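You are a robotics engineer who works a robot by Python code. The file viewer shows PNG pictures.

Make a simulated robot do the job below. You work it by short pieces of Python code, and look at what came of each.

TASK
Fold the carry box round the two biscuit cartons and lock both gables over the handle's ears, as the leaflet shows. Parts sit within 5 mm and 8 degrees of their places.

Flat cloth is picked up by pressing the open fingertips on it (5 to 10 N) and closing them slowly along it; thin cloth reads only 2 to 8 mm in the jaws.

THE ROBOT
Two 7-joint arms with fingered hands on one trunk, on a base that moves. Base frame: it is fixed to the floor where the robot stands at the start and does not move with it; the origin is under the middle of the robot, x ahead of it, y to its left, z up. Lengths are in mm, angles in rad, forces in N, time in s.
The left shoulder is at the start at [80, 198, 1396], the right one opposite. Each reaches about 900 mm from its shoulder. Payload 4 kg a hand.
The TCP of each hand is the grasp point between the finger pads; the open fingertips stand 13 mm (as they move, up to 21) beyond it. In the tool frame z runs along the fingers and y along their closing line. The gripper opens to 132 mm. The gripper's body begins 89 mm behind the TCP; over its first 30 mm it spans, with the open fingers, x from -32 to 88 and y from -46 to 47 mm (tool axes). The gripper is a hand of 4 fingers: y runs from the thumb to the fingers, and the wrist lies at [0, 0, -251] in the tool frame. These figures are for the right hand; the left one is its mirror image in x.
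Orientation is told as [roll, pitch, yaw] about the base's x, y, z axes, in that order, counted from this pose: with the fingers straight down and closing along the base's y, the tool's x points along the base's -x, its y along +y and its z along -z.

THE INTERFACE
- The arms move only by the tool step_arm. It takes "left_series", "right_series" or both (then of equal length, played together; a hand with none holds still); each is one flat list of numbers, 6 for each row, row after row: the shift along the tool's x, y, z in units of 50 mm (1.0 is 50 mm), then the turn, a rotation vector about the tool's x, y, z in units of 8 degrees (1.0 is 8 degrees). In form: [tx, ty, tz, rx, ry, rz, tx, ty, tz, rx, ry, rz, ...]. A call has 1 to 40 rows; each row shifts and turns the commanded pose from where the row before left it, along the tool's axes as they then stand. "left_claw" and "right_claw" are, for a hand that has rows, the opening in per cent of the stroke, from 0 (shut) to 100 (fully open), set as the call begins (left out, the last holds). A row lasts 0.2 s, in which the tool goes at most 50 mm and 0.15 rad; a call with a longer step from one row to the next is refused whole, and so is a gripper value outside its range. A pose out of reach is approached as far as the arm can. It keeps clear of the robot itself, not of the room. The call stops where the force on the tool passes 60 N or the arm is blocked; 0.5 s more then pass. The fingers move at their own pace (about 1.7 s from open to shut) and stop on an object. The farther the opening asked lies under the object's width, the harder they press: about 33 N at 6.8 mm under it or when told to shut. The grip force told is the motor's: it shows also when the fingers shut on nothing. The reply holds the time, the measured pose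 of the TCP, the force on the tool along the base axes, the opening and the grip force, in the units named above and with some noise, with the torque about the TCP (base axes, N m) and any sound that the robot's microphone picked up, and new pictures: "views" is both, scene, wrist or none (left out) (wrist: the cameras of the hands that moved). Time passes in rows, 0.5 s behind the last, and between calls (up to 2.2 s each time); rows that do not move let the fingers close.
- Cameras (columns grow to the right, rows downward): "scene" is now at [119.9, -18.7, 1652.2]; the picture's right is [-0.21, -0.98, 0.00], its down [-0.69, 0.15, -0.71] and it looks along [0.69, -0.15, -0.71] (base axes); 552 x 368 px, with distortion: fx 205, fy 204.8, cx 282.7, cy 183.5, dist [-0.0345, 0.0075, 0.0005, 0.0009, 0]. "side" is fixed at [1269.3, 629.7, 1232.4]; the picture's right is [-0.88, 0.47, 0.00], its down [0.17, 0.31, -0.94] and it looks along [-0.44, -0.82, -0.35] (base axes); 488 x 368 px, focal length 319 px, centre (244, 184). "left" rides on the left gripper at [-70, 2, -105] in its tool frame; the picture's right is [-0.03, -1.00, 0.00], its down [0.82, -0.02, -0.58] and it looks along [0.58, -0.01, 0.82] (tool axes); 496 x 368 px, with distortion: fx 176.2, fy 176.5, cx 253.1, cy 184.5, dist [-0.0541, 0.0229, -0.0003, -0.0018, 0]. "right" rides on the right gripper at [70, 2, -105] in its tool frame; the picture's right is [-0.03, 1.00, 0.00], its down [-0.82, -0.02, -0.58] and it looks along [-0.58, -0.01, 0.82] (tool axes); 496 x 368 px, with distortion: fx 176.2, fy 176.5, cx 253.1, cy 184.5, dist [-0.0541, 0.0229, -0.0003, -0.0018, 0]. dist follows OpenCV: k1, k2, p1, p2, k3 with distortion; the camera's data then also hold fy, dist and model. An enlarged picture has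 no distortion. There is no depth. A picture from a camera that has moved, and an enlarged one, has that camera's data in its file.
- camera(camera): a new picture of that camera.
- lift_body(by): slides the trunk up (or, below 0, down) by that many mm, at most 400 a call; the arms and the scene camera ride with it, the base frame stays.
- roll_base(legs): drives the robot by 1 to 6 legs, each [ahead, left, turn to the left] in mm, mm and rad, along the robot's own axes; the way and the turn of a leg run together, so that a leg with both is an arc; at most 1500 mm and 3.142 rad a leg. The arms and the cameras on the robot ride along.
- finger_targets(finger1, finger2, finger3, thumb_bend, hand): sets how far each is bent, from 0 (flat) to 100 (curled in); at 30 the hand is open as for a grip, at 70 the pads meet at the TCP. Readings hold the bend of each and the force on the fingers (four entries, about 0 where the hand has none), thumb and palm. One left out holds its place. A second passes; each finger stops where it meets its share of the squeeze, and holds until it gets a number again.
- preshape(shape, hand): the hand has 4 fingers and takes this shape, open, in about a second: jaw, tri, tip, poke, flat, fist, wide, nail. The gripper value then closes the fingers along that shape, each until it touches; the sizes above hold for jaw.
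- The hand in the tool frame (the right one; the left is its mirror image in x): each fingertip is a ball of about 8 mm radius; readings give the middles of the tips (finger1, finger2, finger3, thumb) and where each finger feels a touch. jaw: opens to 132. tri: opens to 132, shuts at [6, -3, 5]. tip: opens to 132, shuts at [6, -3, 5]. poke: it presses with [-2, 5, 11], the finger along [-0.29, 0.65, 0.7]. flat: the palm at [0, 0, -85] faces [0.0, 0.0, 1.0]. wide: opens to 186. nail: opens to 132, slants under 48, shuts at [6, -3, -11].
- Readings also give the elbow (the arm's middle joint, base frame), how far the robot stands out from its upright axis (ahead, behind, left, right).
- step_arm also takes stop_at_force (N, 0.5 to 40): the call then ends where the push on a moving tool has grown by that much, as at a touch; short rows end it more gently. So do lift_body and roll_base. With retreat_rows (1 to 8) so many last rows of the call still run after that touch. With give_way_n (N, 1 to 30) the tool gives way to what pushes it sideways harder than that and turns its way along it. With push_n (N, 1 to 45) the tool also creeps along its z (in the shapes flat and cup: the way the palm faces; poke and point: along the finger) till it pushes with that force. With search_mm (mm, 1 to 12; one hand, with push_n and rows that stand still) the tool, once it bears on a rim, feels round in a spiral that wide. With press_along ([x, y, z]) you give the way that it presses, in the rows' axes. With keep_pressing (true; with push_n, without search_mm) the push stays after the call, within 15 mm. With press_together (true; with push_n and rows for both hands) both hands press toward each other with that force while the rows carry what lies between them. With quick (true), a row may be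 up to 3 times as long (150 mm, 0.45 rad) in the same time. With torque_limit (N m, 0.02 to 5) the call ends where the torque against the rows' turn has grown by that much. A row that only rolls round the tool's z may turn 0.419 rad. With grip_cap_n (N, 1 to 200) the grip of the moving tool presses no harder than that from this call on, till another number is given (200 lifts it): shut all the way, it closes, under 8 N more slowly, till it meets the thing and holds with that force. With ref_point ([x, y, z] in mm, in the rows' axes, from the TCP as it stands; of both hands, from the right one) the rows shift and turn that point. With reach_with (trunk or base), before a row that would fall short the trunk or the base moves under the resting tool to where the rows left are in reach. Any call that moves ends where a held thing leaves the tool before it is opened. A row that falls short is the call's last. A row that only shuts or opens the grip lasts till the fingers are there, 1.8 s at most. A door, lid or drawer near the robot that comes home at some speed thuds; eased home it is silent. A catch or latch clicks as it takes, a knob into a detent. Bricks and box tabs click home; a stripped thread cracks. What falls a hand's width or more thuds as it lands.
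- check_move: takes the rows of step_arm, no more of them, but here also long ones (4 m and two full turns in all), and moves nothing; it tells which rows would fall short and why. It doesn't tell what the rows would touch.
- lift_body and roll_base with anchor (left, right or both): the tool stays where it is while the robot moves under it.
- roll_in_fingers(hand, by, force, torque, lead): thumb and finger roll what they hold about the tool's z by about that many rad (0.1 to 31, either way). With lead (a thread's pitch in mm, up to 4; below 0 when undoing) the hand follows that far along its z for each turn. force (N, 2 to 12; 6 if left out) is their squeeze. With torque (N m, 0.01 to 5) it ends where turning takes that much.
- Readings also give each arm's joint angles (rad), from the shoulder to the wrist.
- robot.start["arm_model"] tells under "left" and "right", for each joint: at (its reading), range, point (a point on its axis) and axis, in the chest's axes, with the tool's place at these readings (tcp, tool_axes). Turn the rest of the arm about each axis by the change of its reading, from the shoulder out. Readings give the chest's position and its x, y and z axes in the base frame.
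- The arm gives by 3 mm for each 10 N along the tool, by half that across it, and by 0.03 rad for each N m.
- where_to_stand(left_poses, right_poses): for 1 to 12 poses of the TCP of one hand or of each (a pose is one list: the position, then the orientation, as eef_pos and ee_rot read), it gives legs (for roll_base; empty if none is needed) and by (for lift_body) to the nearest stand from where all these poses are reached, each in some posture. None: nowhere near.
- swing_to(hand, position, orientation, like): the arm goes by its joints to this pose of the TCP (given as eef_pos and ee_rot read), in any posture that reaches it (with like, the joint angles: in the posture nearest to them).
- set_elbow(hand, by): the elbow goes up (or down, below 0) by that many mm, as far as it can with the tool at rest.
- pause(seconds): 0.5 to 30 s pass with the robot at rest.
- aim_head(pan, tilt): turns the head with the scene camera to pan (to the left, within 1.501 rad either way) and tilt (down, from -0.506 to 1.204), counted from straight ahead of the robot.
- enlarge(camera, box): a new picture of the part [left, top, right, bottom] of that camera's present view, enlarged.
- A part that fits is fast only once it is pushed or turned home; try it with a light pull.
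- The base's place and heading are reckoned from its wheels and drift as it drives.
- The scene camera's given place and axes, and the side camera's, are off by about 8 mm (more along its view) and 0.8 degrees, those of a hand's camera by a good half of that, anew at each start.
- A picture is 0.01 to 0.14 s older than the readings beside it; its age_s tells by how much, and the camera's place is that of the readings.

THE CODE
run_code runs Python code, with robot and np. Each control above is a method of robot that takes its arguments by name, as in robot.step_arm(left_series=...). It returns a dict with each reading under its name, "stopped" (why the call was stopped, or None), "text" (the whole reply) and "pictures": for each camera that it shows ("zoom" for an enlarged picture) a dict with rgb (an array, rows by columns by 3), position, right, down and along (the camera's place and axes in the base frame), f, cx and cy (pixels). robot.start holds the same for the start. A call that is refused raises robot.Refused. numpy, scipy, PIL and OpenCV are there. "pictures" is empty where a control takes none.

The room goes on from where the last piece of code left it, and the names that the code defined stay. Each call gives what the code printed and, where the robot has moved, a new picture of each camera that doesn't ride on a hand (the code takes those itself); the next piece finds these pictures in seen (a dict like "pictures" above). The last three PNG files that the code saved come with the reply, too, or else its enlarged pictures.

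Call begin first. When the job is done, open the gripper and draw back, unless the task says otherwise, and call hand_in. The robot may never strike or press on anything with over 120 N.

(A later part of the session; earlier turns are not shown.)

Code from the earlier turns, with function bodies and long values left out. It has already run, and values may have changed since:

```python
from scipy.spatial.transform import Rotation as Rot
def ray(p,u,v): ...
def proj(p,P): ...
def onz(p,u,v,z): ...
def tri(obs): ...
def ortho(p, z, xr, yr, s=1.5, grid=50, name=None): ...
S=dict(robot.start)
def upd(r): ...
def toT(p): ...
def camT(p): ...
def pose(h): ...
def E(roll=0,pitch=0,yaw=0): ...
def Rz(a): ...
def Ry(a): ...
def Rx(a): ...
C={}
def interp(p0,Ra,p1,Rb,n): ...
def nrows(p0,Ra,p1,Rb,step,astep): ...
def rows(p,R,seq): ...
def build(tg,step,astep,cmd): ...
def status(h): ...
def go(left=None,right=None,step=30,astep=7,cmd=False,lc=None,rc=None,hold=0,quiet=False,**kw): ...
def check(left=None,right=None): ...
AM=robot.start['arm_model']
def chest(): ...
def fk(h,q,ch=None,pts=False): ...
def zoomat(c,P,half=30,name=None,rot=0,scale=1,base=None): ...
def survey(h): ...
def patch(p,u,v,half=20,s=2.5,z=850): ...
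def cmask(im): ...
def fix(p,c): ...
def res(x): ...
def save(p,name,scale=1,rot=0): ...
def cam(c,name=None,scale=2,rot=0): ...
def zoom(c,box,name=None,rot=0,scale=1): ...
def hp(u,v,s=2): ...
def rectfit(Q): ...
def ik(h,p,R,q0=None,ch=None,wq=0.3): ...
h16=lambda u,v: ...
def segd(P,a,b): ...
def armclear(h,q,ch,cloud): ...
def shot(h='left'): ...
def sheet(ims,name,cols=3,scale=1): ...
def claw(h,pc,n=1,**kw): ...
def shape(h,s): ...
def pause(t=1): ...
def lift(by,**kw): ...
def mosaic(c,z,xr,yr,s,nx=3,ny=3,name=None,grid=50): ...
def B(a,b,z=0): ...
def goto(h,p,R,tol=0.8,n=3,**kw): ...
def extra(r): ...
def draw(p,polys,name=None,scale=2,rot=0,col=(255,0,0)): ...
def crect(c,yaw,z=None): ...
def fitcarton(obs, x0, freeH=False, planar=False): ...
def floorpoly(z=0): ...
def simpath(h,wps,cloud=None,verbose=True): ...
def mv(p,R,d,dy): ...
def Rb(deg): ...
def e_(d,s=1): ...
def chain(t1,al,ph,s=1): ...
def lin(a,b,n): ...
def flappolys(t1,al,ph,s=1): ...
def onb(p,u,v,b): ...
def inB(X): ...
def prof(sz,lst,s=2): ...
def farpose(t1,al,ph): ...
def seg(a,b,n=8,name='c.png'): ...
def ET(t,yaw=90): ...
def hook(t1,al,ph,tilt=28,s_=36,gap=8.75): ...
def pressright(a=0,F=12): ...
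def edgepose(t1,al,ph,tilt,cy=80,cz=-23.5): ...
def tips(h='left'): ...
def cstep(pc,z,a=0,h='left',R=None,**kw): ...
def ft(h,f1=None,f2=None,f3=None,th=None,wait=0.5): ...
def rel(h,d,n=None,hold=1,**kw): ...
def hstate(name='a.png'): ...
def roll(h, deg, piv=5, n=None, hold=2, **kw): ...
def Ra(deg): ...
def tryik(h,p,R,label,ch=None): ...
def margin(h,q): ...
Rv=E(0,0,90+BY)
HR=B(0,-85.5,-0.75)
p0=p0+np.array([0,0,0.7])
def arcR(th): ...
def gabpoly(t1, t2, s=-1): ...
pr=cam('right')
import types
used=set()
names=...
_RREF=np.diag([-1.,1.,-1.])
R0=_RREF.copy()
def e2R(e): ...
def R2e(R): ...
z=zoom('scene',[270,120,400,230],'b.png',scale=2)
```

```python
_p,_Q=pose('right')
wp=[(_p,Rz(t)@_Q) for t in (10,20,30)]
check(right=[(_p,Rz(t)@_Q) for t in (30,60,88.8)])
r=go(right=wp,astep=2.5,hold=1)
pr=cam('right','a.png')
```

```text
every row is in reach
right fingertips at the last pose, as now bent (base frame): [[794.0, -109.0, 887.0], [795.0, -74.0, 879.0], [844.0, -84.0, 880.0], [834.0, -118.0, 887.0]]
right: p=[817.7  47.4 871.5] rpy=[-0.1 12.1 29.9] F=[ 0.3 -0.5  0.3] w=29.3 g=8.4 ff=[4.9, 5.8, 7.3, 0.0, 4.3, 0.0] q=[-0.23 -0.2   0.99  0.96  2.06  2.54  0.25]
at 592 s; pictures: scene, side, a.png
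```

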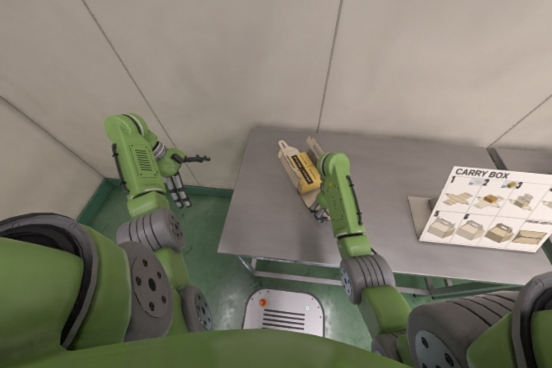

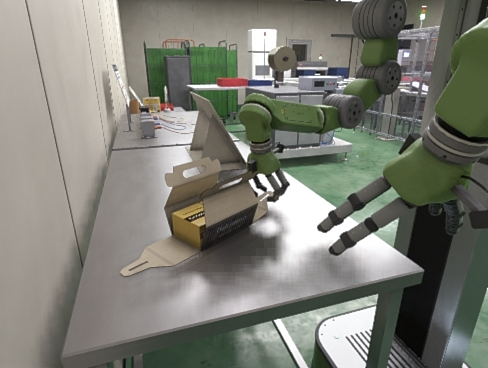

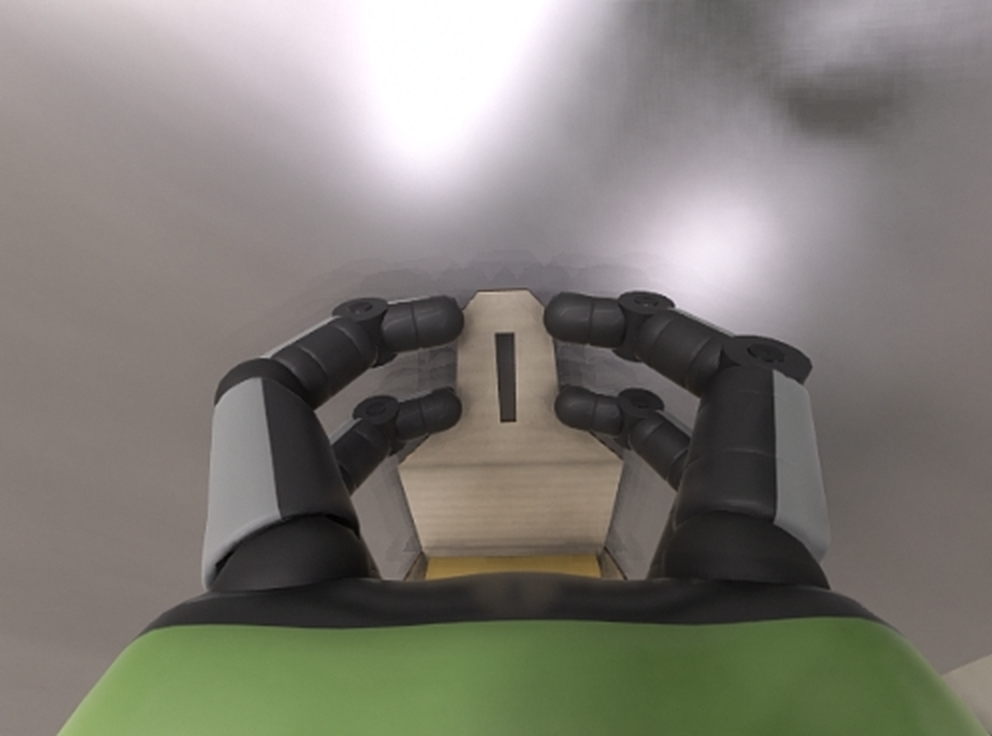

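```python
r=go(right=[(_p,Rz(t)@_Q) for t in (45,60,75,90)],astep=2.5,hold=1)
pr=cam('right'); draw(pr,gabpoly(12,12),'a.png')
z=zoomat('side',[B(0,-240),B(0,240),B(0,0,150)],15); draw(z,gabpoly(12,12)+gabpoly(0,0,1)+[floorpoly()],'b.png',scale=2)
z=zoomat('scene',[B(0,-240),B(0,240),B(0,0,150)],8); draw(z,gabpoly(12,12)+gabpoly(0,0,1)+[floorpoly()],'c.png',scale=2)
```

```text
right: p=[820.1  50.3 874.1] rpy=[ 0.1 11.9 90.4] F=[ 0.6  0.6 -1.3] w=29.2 g=7.6 ff=[5.7, 5.8, 7.9, 0.0, 3.6, 0.0] q=[-0.32 -0.39  1.13  1.    2.12  2.27 -0.54]
at 598 s; pictures: scene, side, a.png, b.png, c.png
```

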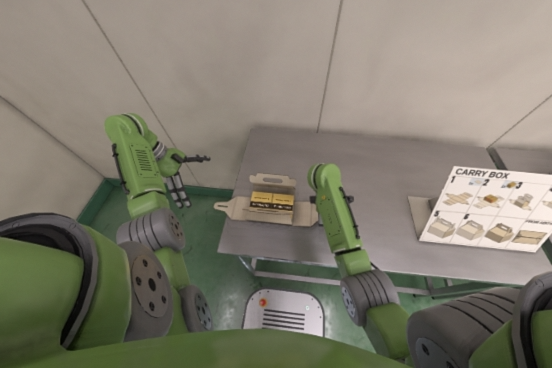

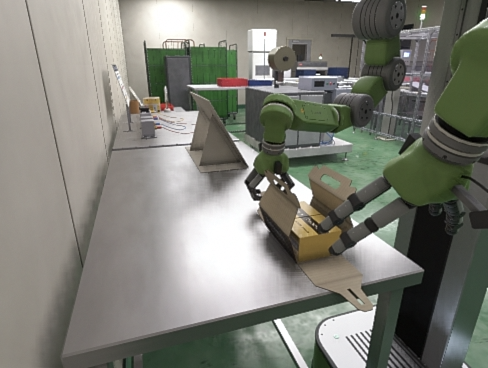

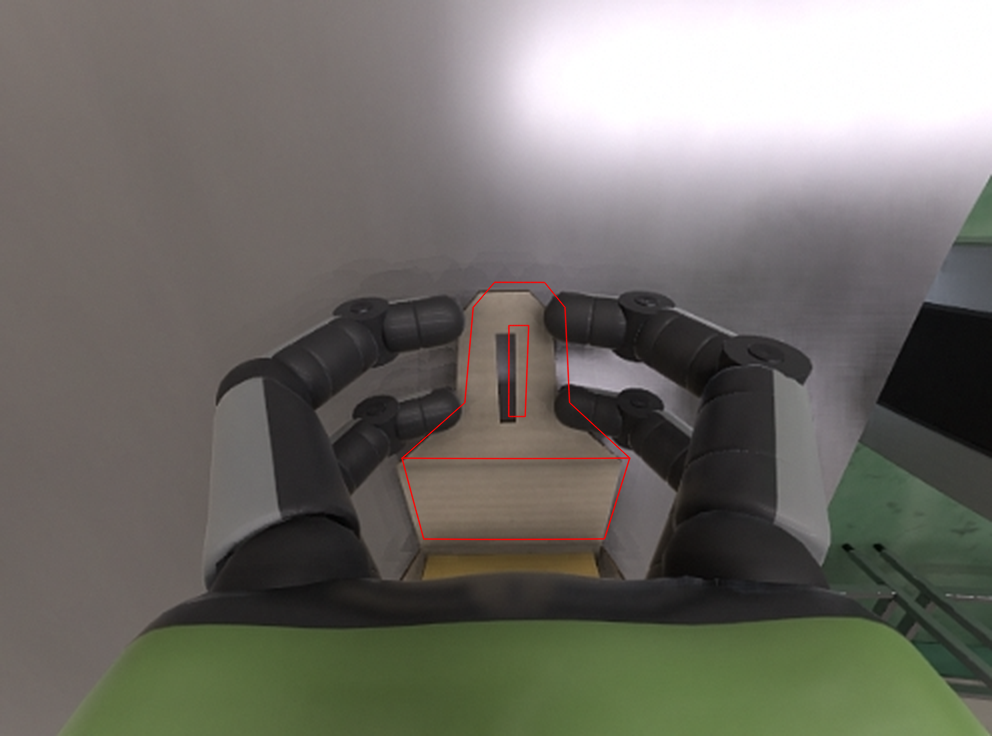

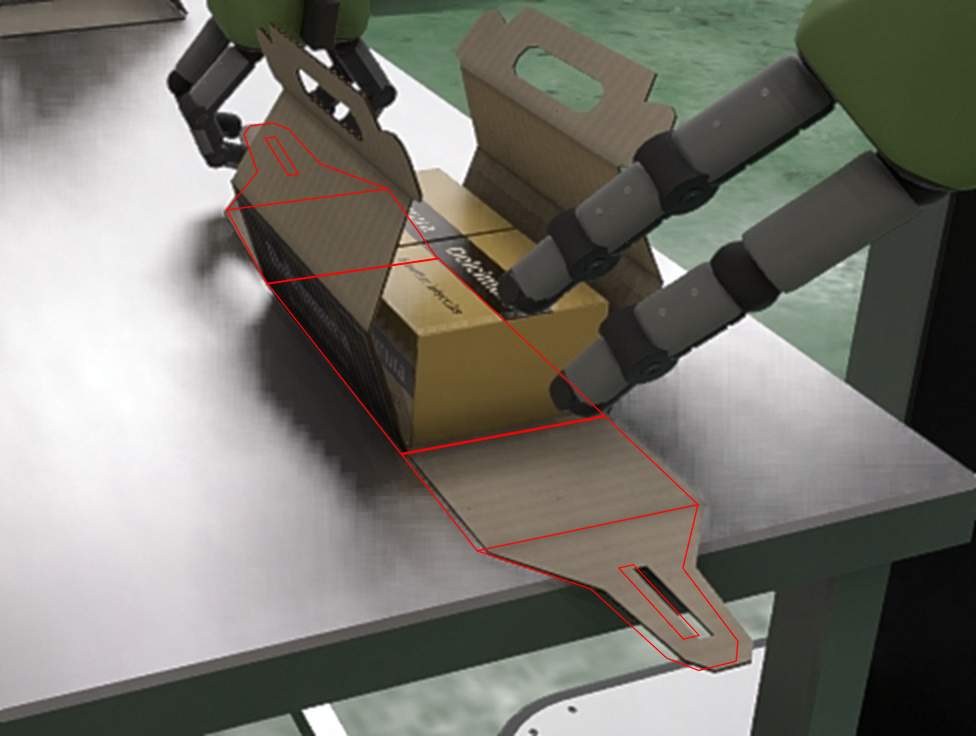

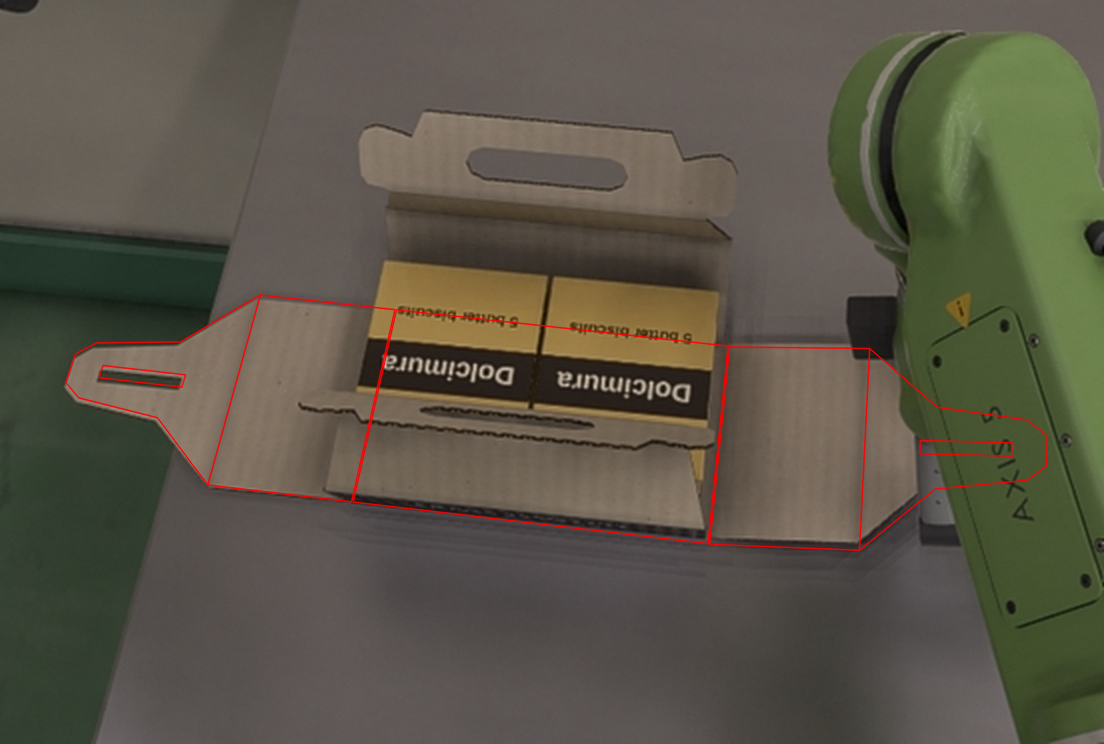

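```python
BOX=np.array([819.8,261.5,851.5]); BY=0.3
_p,_Q=pose('right'); HR=B(0,-85.5,-0.75)
def arcR(th): return (HR+Ra(-(th-12))@(_p-HR),Ra(-(th-12))@_Q)
check(right=[arcR(t) for t in (20,30,42)])
r=go(right=[arcR(t) for t in np.arange(14,29,2)],hold=1)
pr=cam('right'); draw(pr,gabpoly(28,28),'a.png')
z=zoomat('scene',[B(0,-240),B(0,240),B(0,0,150)],8); draw(z,gabpoly(28,28)+gabpoly(0,0,1)+[floorpoly()],'c.png',scale=2)
```

```text
every row is in reach
right fingertips at the last pose, as now bent (base frame): [[802.0, -71.0, 953.0], [802.0, -44.0, 929.0], [851.0, -53.0, 929.0], [841.0, -79.0, 953.0]]
right: p=[820.4  61.2 907.2] rpy=[ 0.  27.7 90.4] F=[ 0.8 -1.  -1.3] w=29.3 g=7.7 ff=[5.5, 6.2, 7.6, 0.1, 4.0, 0.1] q=[-0.5  -0.31  1.24  0.76  1.75  2.45 -0.55]
at 600 s; pictures: scene, side, a.png, c.png
```

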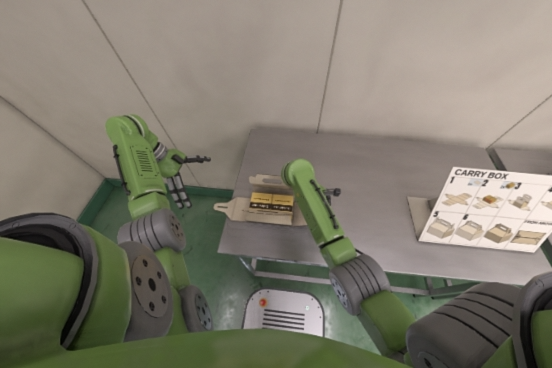

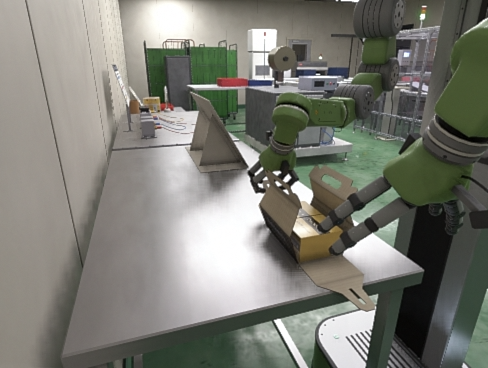

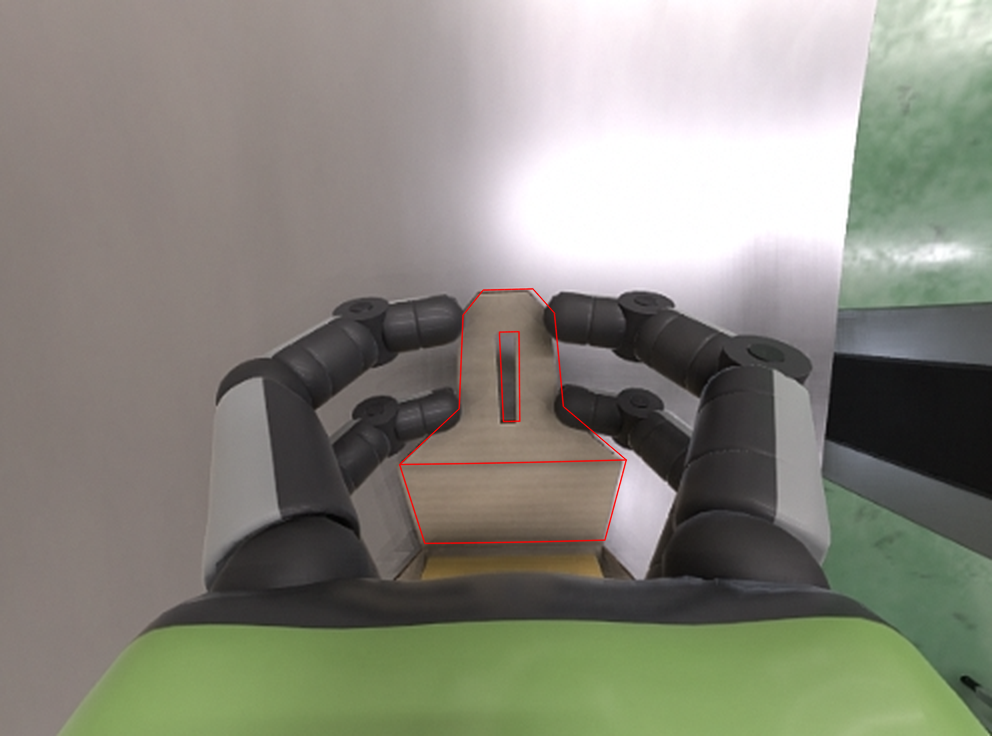

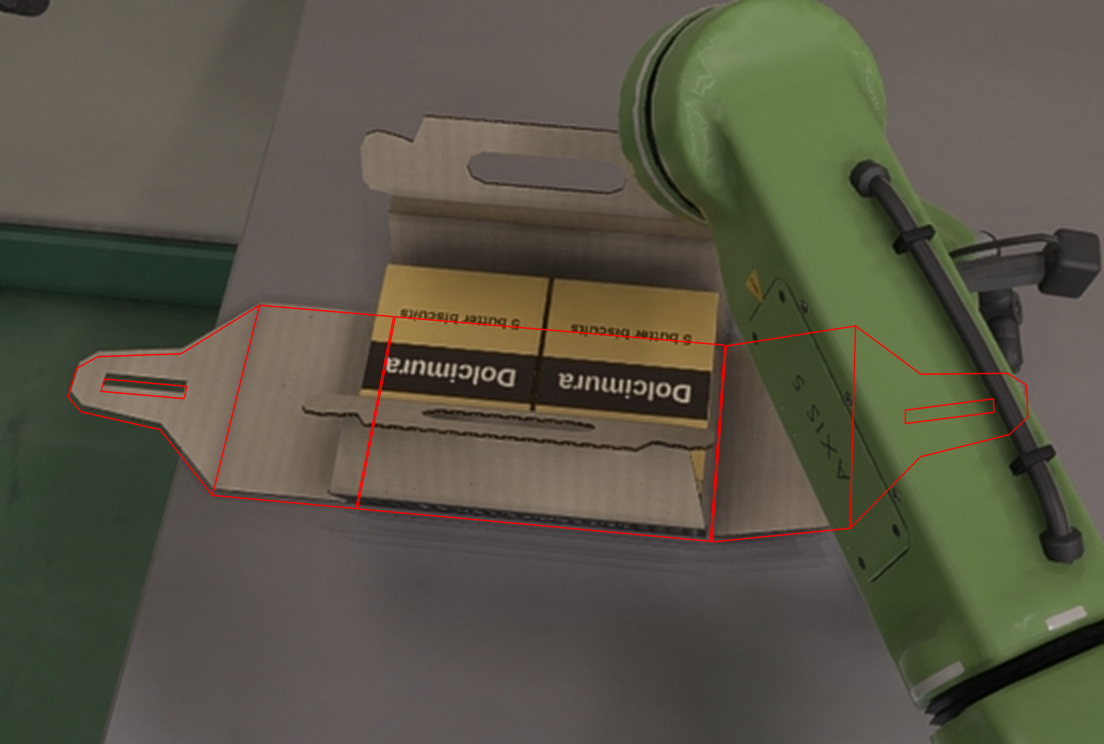

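```python
check(right=[arcR(t) for t in (35,42,46,50,55)])
r=go(right=[arcR(t) for t in np.arange(30,43,2)],hold=1)
pr=cam('right'); draw(pr,gabpoly(42,42),'a.png')
z=zoomat('side',[B(0,-240),B(0,100),B(0,0,250)],15); draw(z,gabpoly(42,42)+[floorpoly()],'b.png',scale=2)
pl=cam('left','c.png')
```

```text
every row is in reach
right fingertips at the last pose, as now bent (base frame): [[806.0, -45.0, 975.0], [805.0, -24.0, 945.0], [854.0, -32.0, 945.0], [846.0, -53.0, 974.0]]
right: p=[820.2  79.4 936.3] rpy=[ 0.1 42.1 90.2] F=[-1.5  1.  -1.2] w=29.3 g=8.3 ff=[5.6, 5.9, 7.5, 0.1, 3.4, 0.0] q=[-0.64 -0.14  1.27  0.44  1.43  2.62 -0.58]
at 602 s; pictures: scene, side, a.png, b.png, c.png
```

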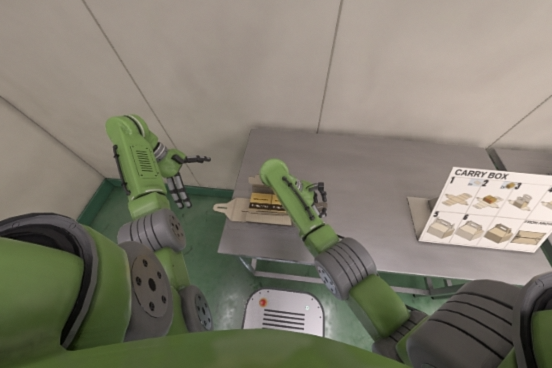

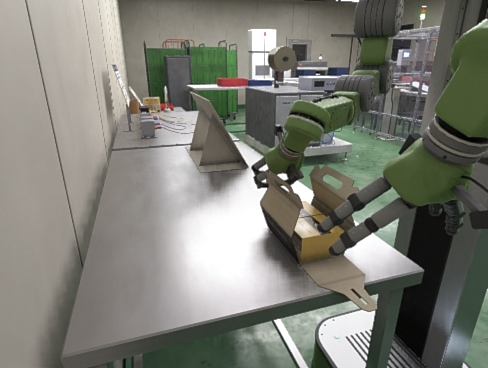

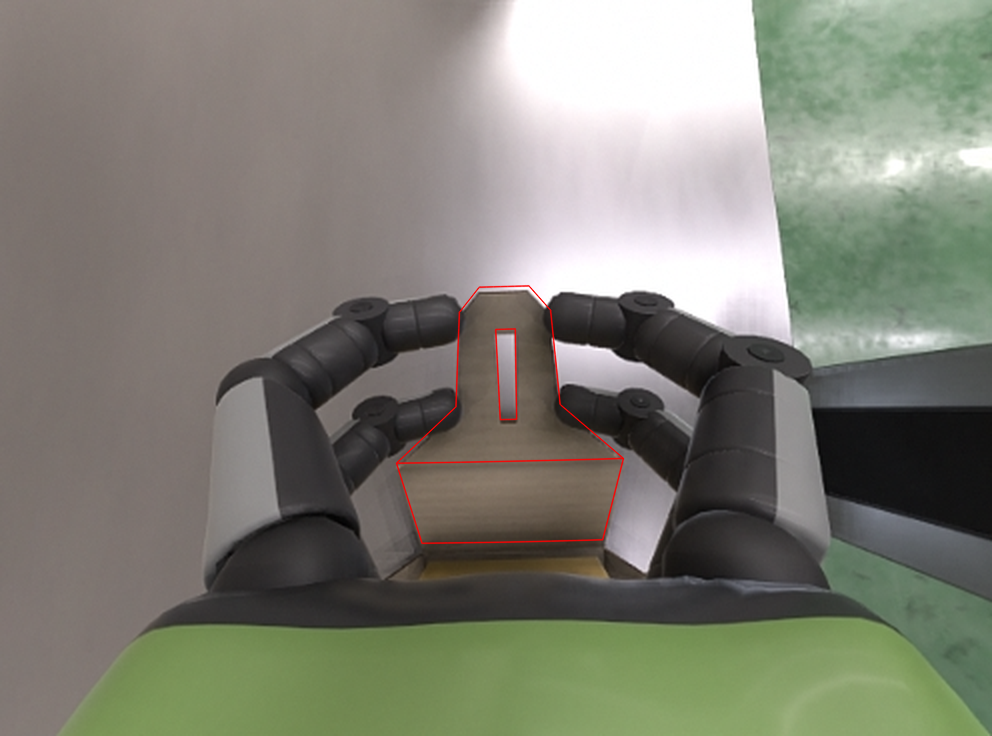

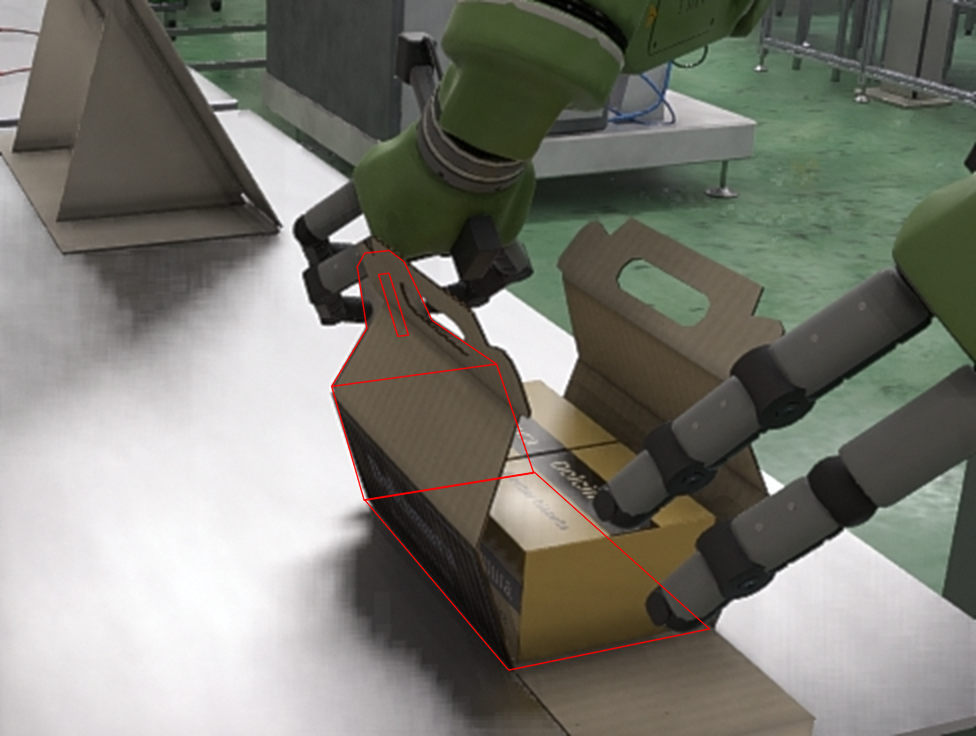

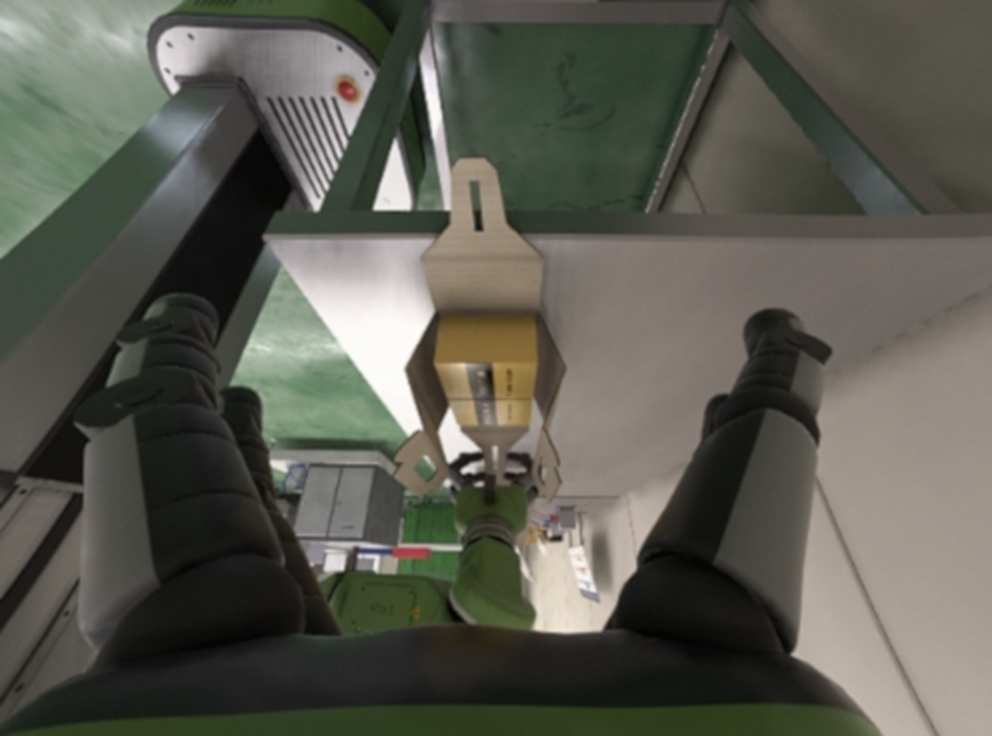

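```python
r=go(right=[arcR(t) for t in (44,46)],hold=4)
r=go(right=[arcR(t) for t in np.arange(43,27,-3)],hold=1)
claw('right',45,n=5); status('right'); tips('right')
pr=cam('right'); draw(pr,gabpoly(26,26),'a.png')
```

```text
right: p=[820.6  84.8 938.3] rpy=[-0.1 45.8 90.3] F=[-0.9 -0.2 -0.8] w=29.3 g=8.2 ff=[5.5, 6.0, 7.2, 0.0, 3.8, 0.0] q=[-0.67 -0.08  1.25  0.35  1.36  2.65 -0.58]
right: p=[819.   61.2 908.2] rpy=[ 0.4 27.8 90.2] F=[ 0.9 -0.1 -0.3] w=29.3 g=7.6 ff=[6.3, 5.2, 7.3, 0.1, 4.5, 0.1] q=[-0.5  -0.3   1.24  0.76  1.74  2.46 -0.56]
right: p=[819.1  61.7 908.5] rpy=[ 0.3 27.9 90.2] F=[ 0.4 -0.1  1.1] w=59.3 g=0.1 ff=[0.0, 0.0, 0.1, 0.0, 0.0, 0.0] q=[-0.5  -0.3   1.24  0.76  1.74  2.46 -0.56]
[[-39.8, -214.0, 68.5], [-39.6, -182.5, 50.9], [36.2, -182.4, 51.0], [35.3, -214.4, 69.4]]
at 607 s; pictures: scene, side, a.png
```

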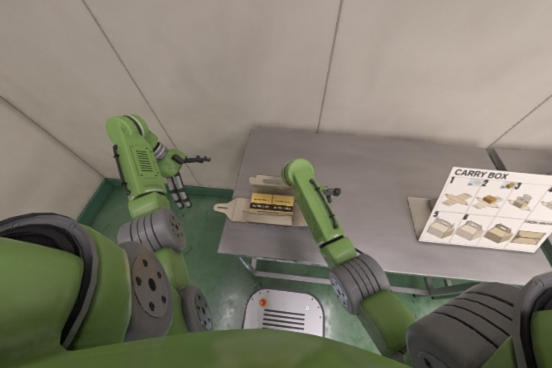

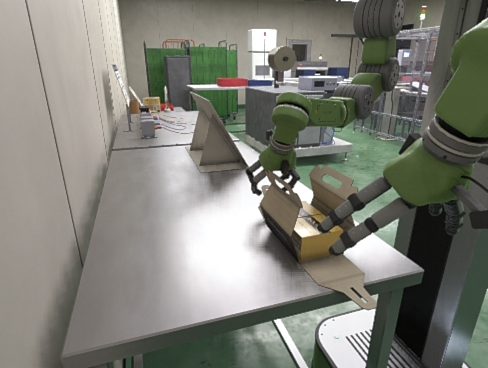

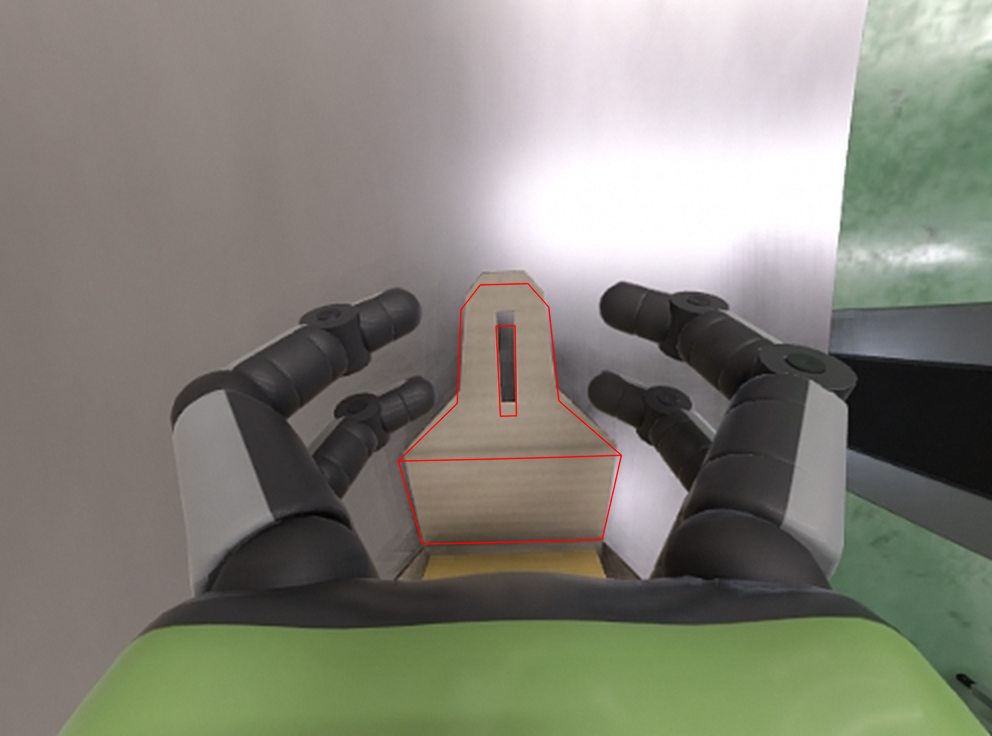

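```python
RPR=Ra(30)@E(0,0,BY); RPL=Ra(-30)@E(0,0,180+BY)
wr=[(B(0,-200,100),Ra(-20)@E(0,0,90+BY)),(B(0,-290,110),E(0,0,90+BY)),(B(0,-300,100),Ra(15)@E(0,0,45+BY)),(B(0,-290,70),RPR)]
wl=[(B(0,280,150),Ra(-25)@E(0,0,90+BY)),(B(0,290,120),Ra(-28)@E(0,0,135+BY)),(B(0,290,70),RPL)]
check(right=wr); check(left=wl)
simpath('right',wr); simpath('left',wl)
```

```text
every row is in reach
right fingertips at the last pose, as now bent (base frame): [[790.0, -140.0, 942.0], [826.0, -146.0, 942.0], [815.0, -211.0, 904.0], [778.0, -204.0, 906.0]]
every row is in reach
left fingertips at the last pose, as now bent (base frame): [[871.0, 323.0, 974.0], [907.0, 316.0, 974.0], [935.0, 477.0, 881.0], [899.0, 483.0, 881.0]]
maxerr 0.0 clear [999 999 999 999] q_end [ 0.35 -0.26  0.9   1.22  2.57  2.66  0.29] max dq 0.12
maxerr 0.0 clear [999 999 999 999] q_end [ 0.69  0.06  0.86  0.84  2.3   2.86 -0.26] max dq 0.11
at 607 s; pictures: scene, side
```

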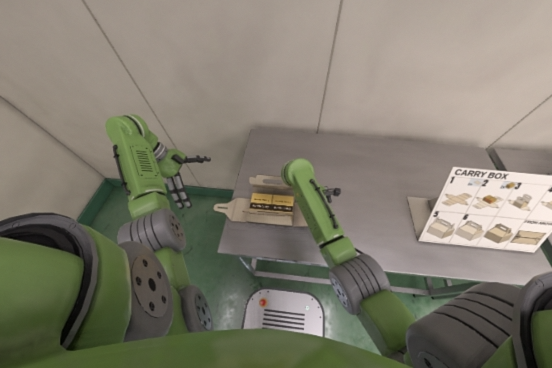

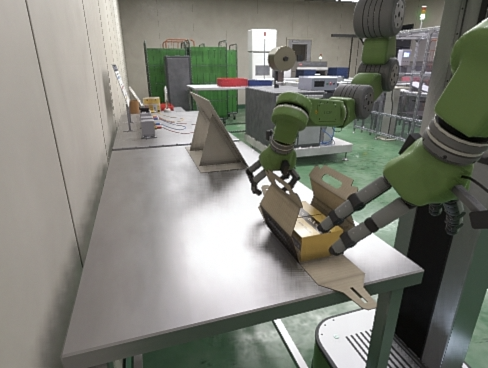

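```python
r=go(right=wr[:2],step=20)
shape('right','poke'); shape('left','poke'); pause(1.5)
r=go(right=wr[2:],left=[wl[1],wl[2]],step=20)
tips('right'); tips('left'); print(np.array(S['right_fingertips']).round(1)); print(np.array(S['left_fingertips']).round(1))
print(toT(S['right_elbow']) if 'right_elbow' in S else [k for k in S if 'elb' in k])
pr=cam('right'); draw(pr,gabpoly(20,20)+[floorpoly()],'a.png')
pl=cam('left'); draw(pl,gabpoly(0,0,1)+[floorpoly()],'b.png')
z=zoomat('scene',[B(0,-320),B(0,320),B(0,0,150)],8); draw(z,gabpoly(20,20)+gabpoly(0,0,1)+[floorpoly()],'c.png',scale=2)
```

```text
right: p=[820.5 -29.7 959.9] rpy=[-0.2 -0.1 90.6] F=[ 1.1 -0.8 -0.8] w=59.3 g=0.0 ff=[0.1, 0.1, 0.1, 0.0, 0.1, 0.0] q=[ 0.03 -0.56  1.44  1.04  2.17  2.48 -1.  ]
left: p=[817.8 550.8 922.5] rpy=[  29.9   -0.1 -179.9] F=[ 0.1  0.  -0.2] w=0.1 g=0.0 ff=[0.0, 0.0, 0.0, 0.0, 0.1, 0.0] q=[ 0.7   0.02  0.98  0.72  2.39  2.75 -0.18]
right: p=[823.8 -28.5 922.2] rpy=[30.   0.3  0.3] F=[-0.3 -0.2 -0.8] w=0.0 g=0.2 ff=[0.0, 0.0, 0.0, 0.0, 0.0, 0.0] q=[ 0.35 -0.25  0.89  1.23  2.54  2.69  0.28]
[[-15.1, -297.4, 105.2], [20.1, -296.9, 104.5], [20.3, -314.8, 94.3], [2.2, -287.5, 65.5]]
[[-18.6, 296.1, 104.6], [17.9, 296.9, 105.1], [18.3, 315.5, 94.0], [-1.2, 286.1, 65.0]]
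[[ 17.7  10.8 -33.5]
 [-17.5  11.  -32.8]
 [-17.7  -9.6 -32.9]
 [  0.2  -0.4   5.8]]
[[-18.2  10.9 -32.4]
 [ 18.3  10.4 -33.4]
 [ 18.6 -11.3 -33.1]
 [ -0.7  -0.2   6.8]]
[ 541.68  -51.5  1084.4 ]
at 618 s; pictures: scene, side, a.png, b.png, c.png
```

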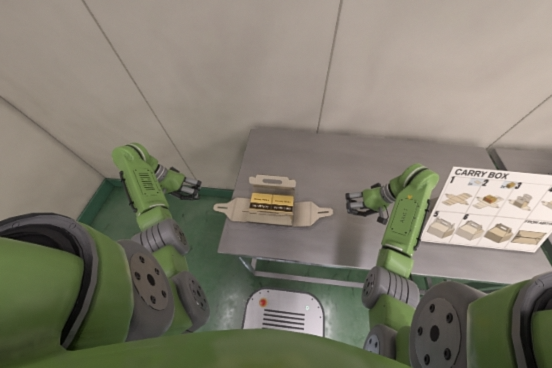

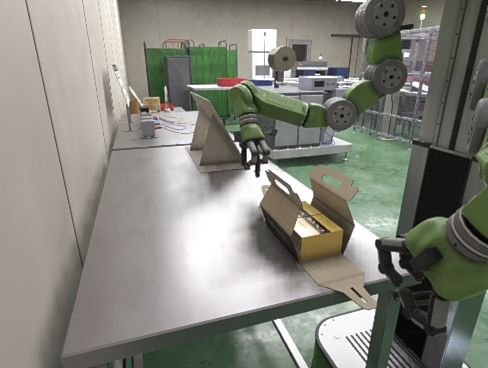

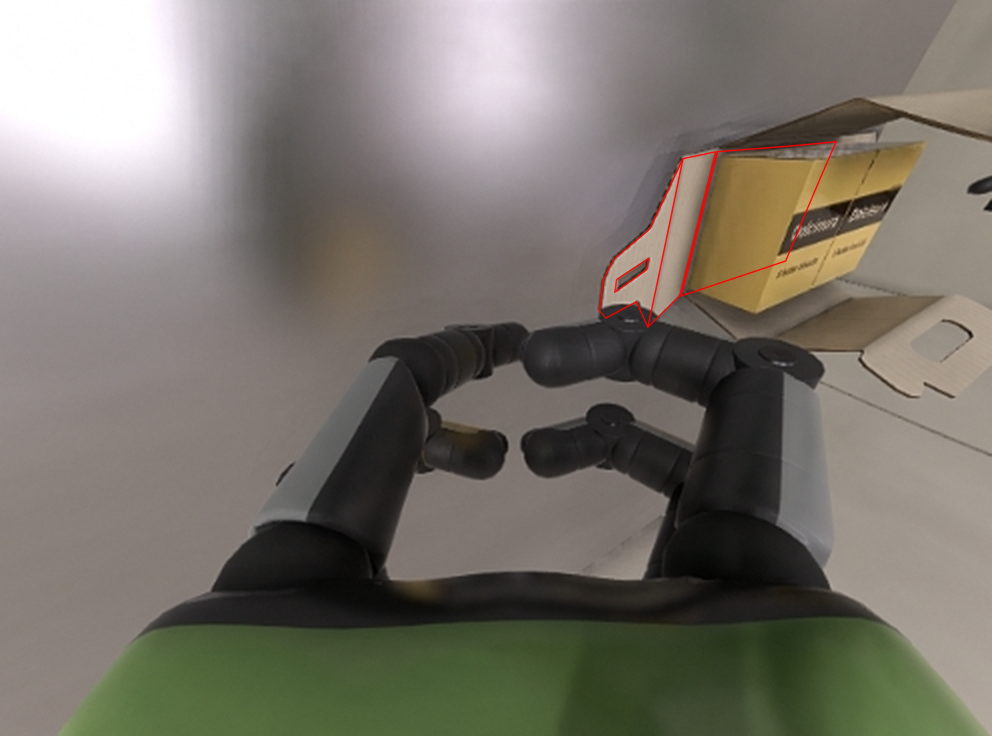

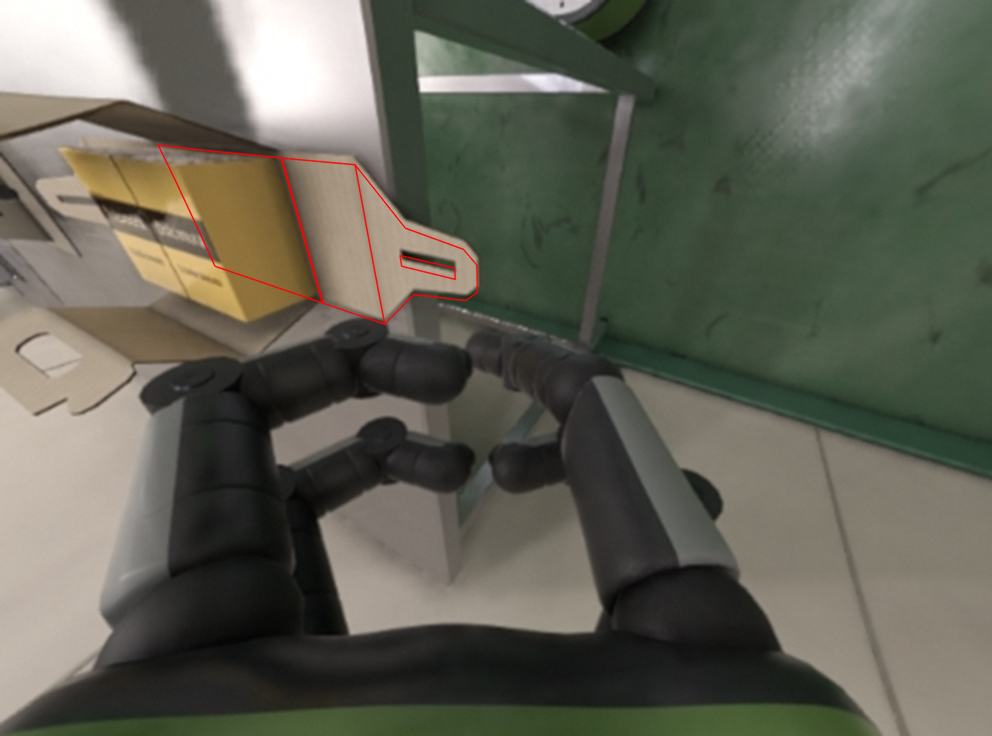

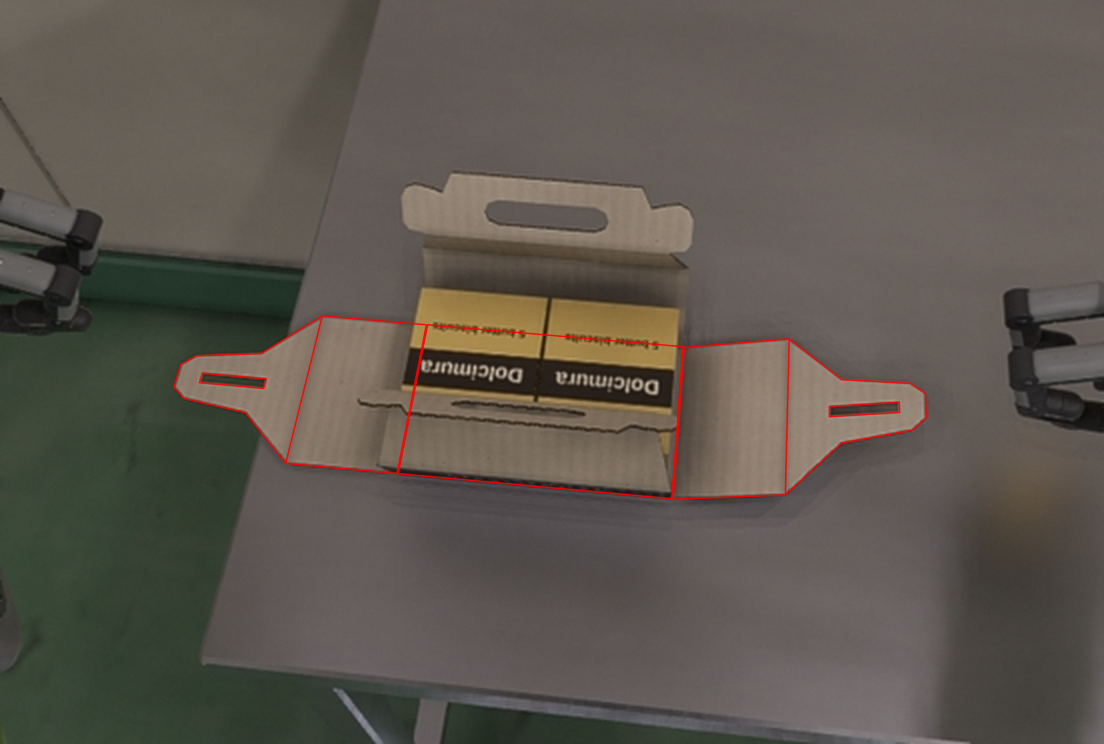

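```python
for h in ('left','right'): print(h,[np.round(j['range'],2).tolist() for j in robot.start['arm_model'][h]['joints']] if 'joints' in robot.start['arm_model'][h] else robot.start['arm_model'][h].keys())
def RP(h,t,yw=0,tb=0):
    # poke pose: t outward tilt, yw = turn from thumb-under (0) toward closing-across (90), tb = tilt about long axis
    return Rb(tb)@(Ra(t)@E(0,0,yw+BY) if h=='right' else Ra(-t)@E(0,0,180-yw+BY))
for h,s in (('right',-1),('left',1)):
    for yw in (0,45,90):
        out=[]
        for t in (30,40,50,60,70):
            e_=[]
            for (b,z) in ((200,90),(130,85),(90,88),(62,143)):
                q,e,ea=ik(h,B(0,s*b,z),RP(h,t,yw),q0=np.array(S[h+'_joint angles'])); e_.append(int(round(e+ea)))
            out.append((t,e_))
        print(h,yw,out)
```

```text
left dict_keys(['at', 'range', 'point', 'axis', 'slides', 'tcp', 'tool_axes'])
right dict_keys(['at', 'range', 'point', 'axis', 'slides', 'tcp', 'tool_axes'])
right 0 [(30, [0, 0, 0, 0]), (40, [0, 3, 8, 1]), (50, [3, 21, 27, 19]), (60, [13, 37, 47, 40]), (70, [32, 43, 56, 50])]
right 45 [(30, [0, 0, 0, 0]), (40, [0, 3, 8, 1]), (50, [3, 21, 27, 19]), (60, [13, 37, 47, 40]), (70, [32, 43, 56, 50])]
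right 90 [(30, [0, 0, 0, 0]), (40, [0, 3, 8, 1]), (50, [3, 21, 27, 19]), (60, [13, 37, 47, 40]), (70, [32, 43, 56, 50])]
left 0 [(30, [0, 0, 0, 0]), (40, [0, 0, 0, 0]), (50, [0, 0, 0, 0]), (60, [0, 0, 3, 9]), (70, [0, 6, 18, 25])]
left 45 [(30, [0, 0, 0, 0]), (40, [0, 0, 0, 0]), (50, [0, 0, 0, 0]), (60, [0, 0, 3, 9]), (70, [0, 6, 18, 25])]
left 90 [(30, [0, 0, 0, 0]), (40, [0, 0, 0, 0]), (50, [0, 0, 0, 0]), (60, [0, 0, 3, 9]), (70, [0, 6, 18, 25])]
at 618 s; pictures: none, as the robot has not moved
```

```python
print(np.round(AM['left']['range'],2).tolist()); print(np.round(AM['right']['range'],2).tolist())
cp,cR=chest()
def maxtilt(h,ch,pts_,yw=90):
    s=-1 if h=='right' else 1; res=[]
    for (b,z) in pts_:
        q=np.array(S[h+'_joint angles']); best=None
        for t in range(0,80,5):
            q,e,ea=ik(h,B(0,s*b,z),RP(h,t,yw),q0=q,ch=ch)
            if e+ea<0.7: best=t
        res.append(best)
    return res
for dv in (0,80):
    for dz in (0,60,120,180):
        ch=(cp+np.array([0,dv,dz]),cR)
        print(dv,dz,'R',maxtilt('right',ch,((220,50),(130,85),(90,88),(62,143))),'L',maxtilt('left',ch,((230,-15),(130,85),(90,88),(62,143))))
```

```text
[[-1.87, 1.87], [-1.15, 2.16], [-0.45, 1.66], [0.03, 2.57], [-2.86, 2.86], [-2.86, 2.86], [-3.0, 3.0]]
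[[-1.87, 1.87], [-1.15, 2.16], [-0.45, 1.66], [0.03, 2.57], [-2.86, 2.86], [-2.86, 2.86], [-3.0, 3.0]]
0 0 R [40, 35, 35, 40] L [60, 60, 55, 50]
0 60 R [30, 30, 25, 30] L [35, 60, 45, 50]
0 120 R [20, 20, 20, 25] L [20, 35, 30, 40]
0 180 R [15, 15, 15, 20] L [10, 25, 20, 30]
80 0 R [65, 45, 40, 45] L [45, 50, 40, 45]
80 60 R [45, 35, 30, 35] L [30, 35, 35, 40]
80 120 R [30, 25, 25, 30] L [15, 25, 25, 30]
80 180 R [15, 20, 15, 20] L [10, 20, 15, 25]
at 618 s; pictures: none, as the robot has not moved
```

```python
for dv in (0,60):
    for dz in (0,-40,-80,-120):
        ch=(cp+np.array([0,dv,dz]),cR)
        hold_={}
        for h,s in (('right',-1),('left',1)):
            hold_[h]=[]
            for t,z in ((0,114),(0,180),(15,114),(15,180)):
                q,e,ea=ik(h,B(0,s*30,z),RP(h,t,90),q0=np.array([-0.3,-0.4,1.3,1.0,2.1,2.5,-0.8]),ch=ch); hold_[h].append(int(round(e+ea)))
        q,e,ea=ik('right',B(0,-90,88),RP('right',45,90),ch=ch); P=fk('right',q,ch,True)[2]
        print(dv,dz,'R',maxtilt('right',ch,((220,50),(130,85),(90,88),(62,143))),'L',maxtilt('left',ch,((230,-15),(130,85),(90,88),(62,143))),hold_,'elbow',P[3].round(0),'wrist',P[5].round(0),q.round(2))
```

```text
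0 0 R [40, 35, 35, 40] L [60, 60, 55, 50] {'right': [0, 0, 0, 0], 'left': [0, 0, 0, 0]} elbow [ 549.  -14. 1033.] wrist [ 835.    8. 1142.] [-0.07  0.28 -0.21  1.98  2.86  2.56 -0.66]
0 -40 R [50, 40, 40, 40] L [70, 60, 55, 50] {'right': [0, 0, 0, 0], 'left': [0, 18, 0, 9]} elbow [554. -15. 995.] wrist [ 829.    1. 1131.] [-0.06  0.3  -0.21  2.06  2.86  2.64 -0.65]
0 -80 R [50, 45, 40, 45] L [75, 60, 55, 50] {'right': [0, 10, 0, 0], 'left': [4, 38, 0, 28]} elbow [563. -16. 958.] wrist [ 823.   -4. 1121.] [-0.04  0.32 -0.21  2.14  2.86  2.72 -0.63]
0 -120 R [50, 45, 45, 45] L [60, None, 55, None] {'right': [0, 31, 0, 15], 'left': [25, 56, 16, 45]} elbow [566. -17. 946.] wrist [ 821.   -6. 1117.] [-0.04 -0.04  0.57  1.74  2.86  2.74 -0.62]
60 0 R [60, 45, 40, 40] L [50, 55, 45, 50] {'right': [0, 0, 0, 0], 'left': [0, 0, 0, 0]} elbow [ 539.   30. 1031.] wrist [ 829.   -3. 1127.] [ 0.11  0.25 -0.21  1.97  2.86  2.65 -0.88]
60 -40 R [60, 50, 45, 45] L [75, 55, 50, 50] {'right': [0, 5, 0, 0], 'left': [0, 14, 0, 0]} elbow [542.  28. 994.] wrist [ 821.   -6. 1117.] [ 0.12  0.16 -0.    1.95  2.86  2.73 -0.86]
60 -80 R [60, 50, 50, 45] L [75, 55, 50, 50] {'right': [0, 29, 0, 11], 'left': [0, 35, 0, 20]} elbow [542.  28. 993.] wrist [ 821.   -6. 1117.] [ 0.12 -0.2   0.77  1.53  2.86  2.73 -0.86]
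60 -120 R [60, 50, 50, 45] L [70, 55, 50, 50] {'right': [14, 51, 0, 30], 'left': [22, 54, 7, 37]} elbow [543.  28. 991.] wrist [ 821.   -6. 1117.] [ 0.12 -0.35  1.15  1.31  2.85  2.75 -0.86]
at 618 s; pictures: none, as the robot has not moved
```

```python
SG={'right':-1,'left':1}
def PK(h,b,z,t,a=0,yw=90):
    # TCP pose that puts the poke ball's centre at (a, s*b, z)
    Q=RP(h,t,yw); return (B(a,SG[h]*b,z)-Q@np.array([0,0,6.2]),Q)
def ball(h):
    p,Q=pose(h); return inB(p+Q@np.array(S[h+'_fingertips'][3]))
wr=[PK('right',285,65,30,yw=45),PK('right',275,50,35),PK('right',258,33,38)]
wl=[PK('left',290,50,35,yw=45),PK('left',285,20,45),PK('left',262,-15,50)]
check(right=wr,left=wl)
r=go(right=wr,left=wl,step=20,hold=1)
tips('right'); tips('left')
pr=cam('right'); draw(pr,gabpoly(20,20)+[floorpoly()],'a.png',rot=2)
pl=cam('left'); draw(pl,gabpoly(0,0,1)+[floorpoly()],'b.png',rot=2)
```

```text
every row is in reach
left fingertips at the last pose, as now bent (base frame): [[896.0, 413.0, 847.0], [892.0, 390.0, 875.0], [914.0, 386.0, 875.0], [900.0, 371.0, 835.0]]
right fingertips at the last pose, as now bent (base frame): [[789.0, -177.0, 904.0], [794.0, -149.0, 927.0], [815.0, -153.0, 927.0], [807.0, -141.0, 885.0]]
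left: p=[819.3 528.8 839.6] rpy=[ 0.1 49.9 90.7] F=[0.  0.5 0. ] w=0.1 g=0.2 ff=[0.1, 0.1, 0.0, 0.1, 0.1, 0.1] q=[ 0.77  0.39  0.57  0.3   2.86  2.39 -1.66]
right: p=[818.6   0.9 890. ] rpy=[  0.2 -38.2  90.2] F=[0. 0. 0.] w=0.0 g=0.0 ff=[0.1, 0.1, 0.1, 0.0, 0.0, 0.0] q=[ 0.36 -0.3   0.93  1.08  2.85  2.45 -1.15]
[[-13.3, -295.3, 53.9], [-13.5, -267.1, 75.1], [7.1, -267.0, 75.3], [-2.2, -257.2, 33.8]]
[[-10.2, 303.8, -4.9], [-9.6, 281.0, 23.6], [12.2, 280.7, 23.6], [1.1, 262.6, -16.8]]
at 622 s; pictures: scene, side, a.png, b.png
```

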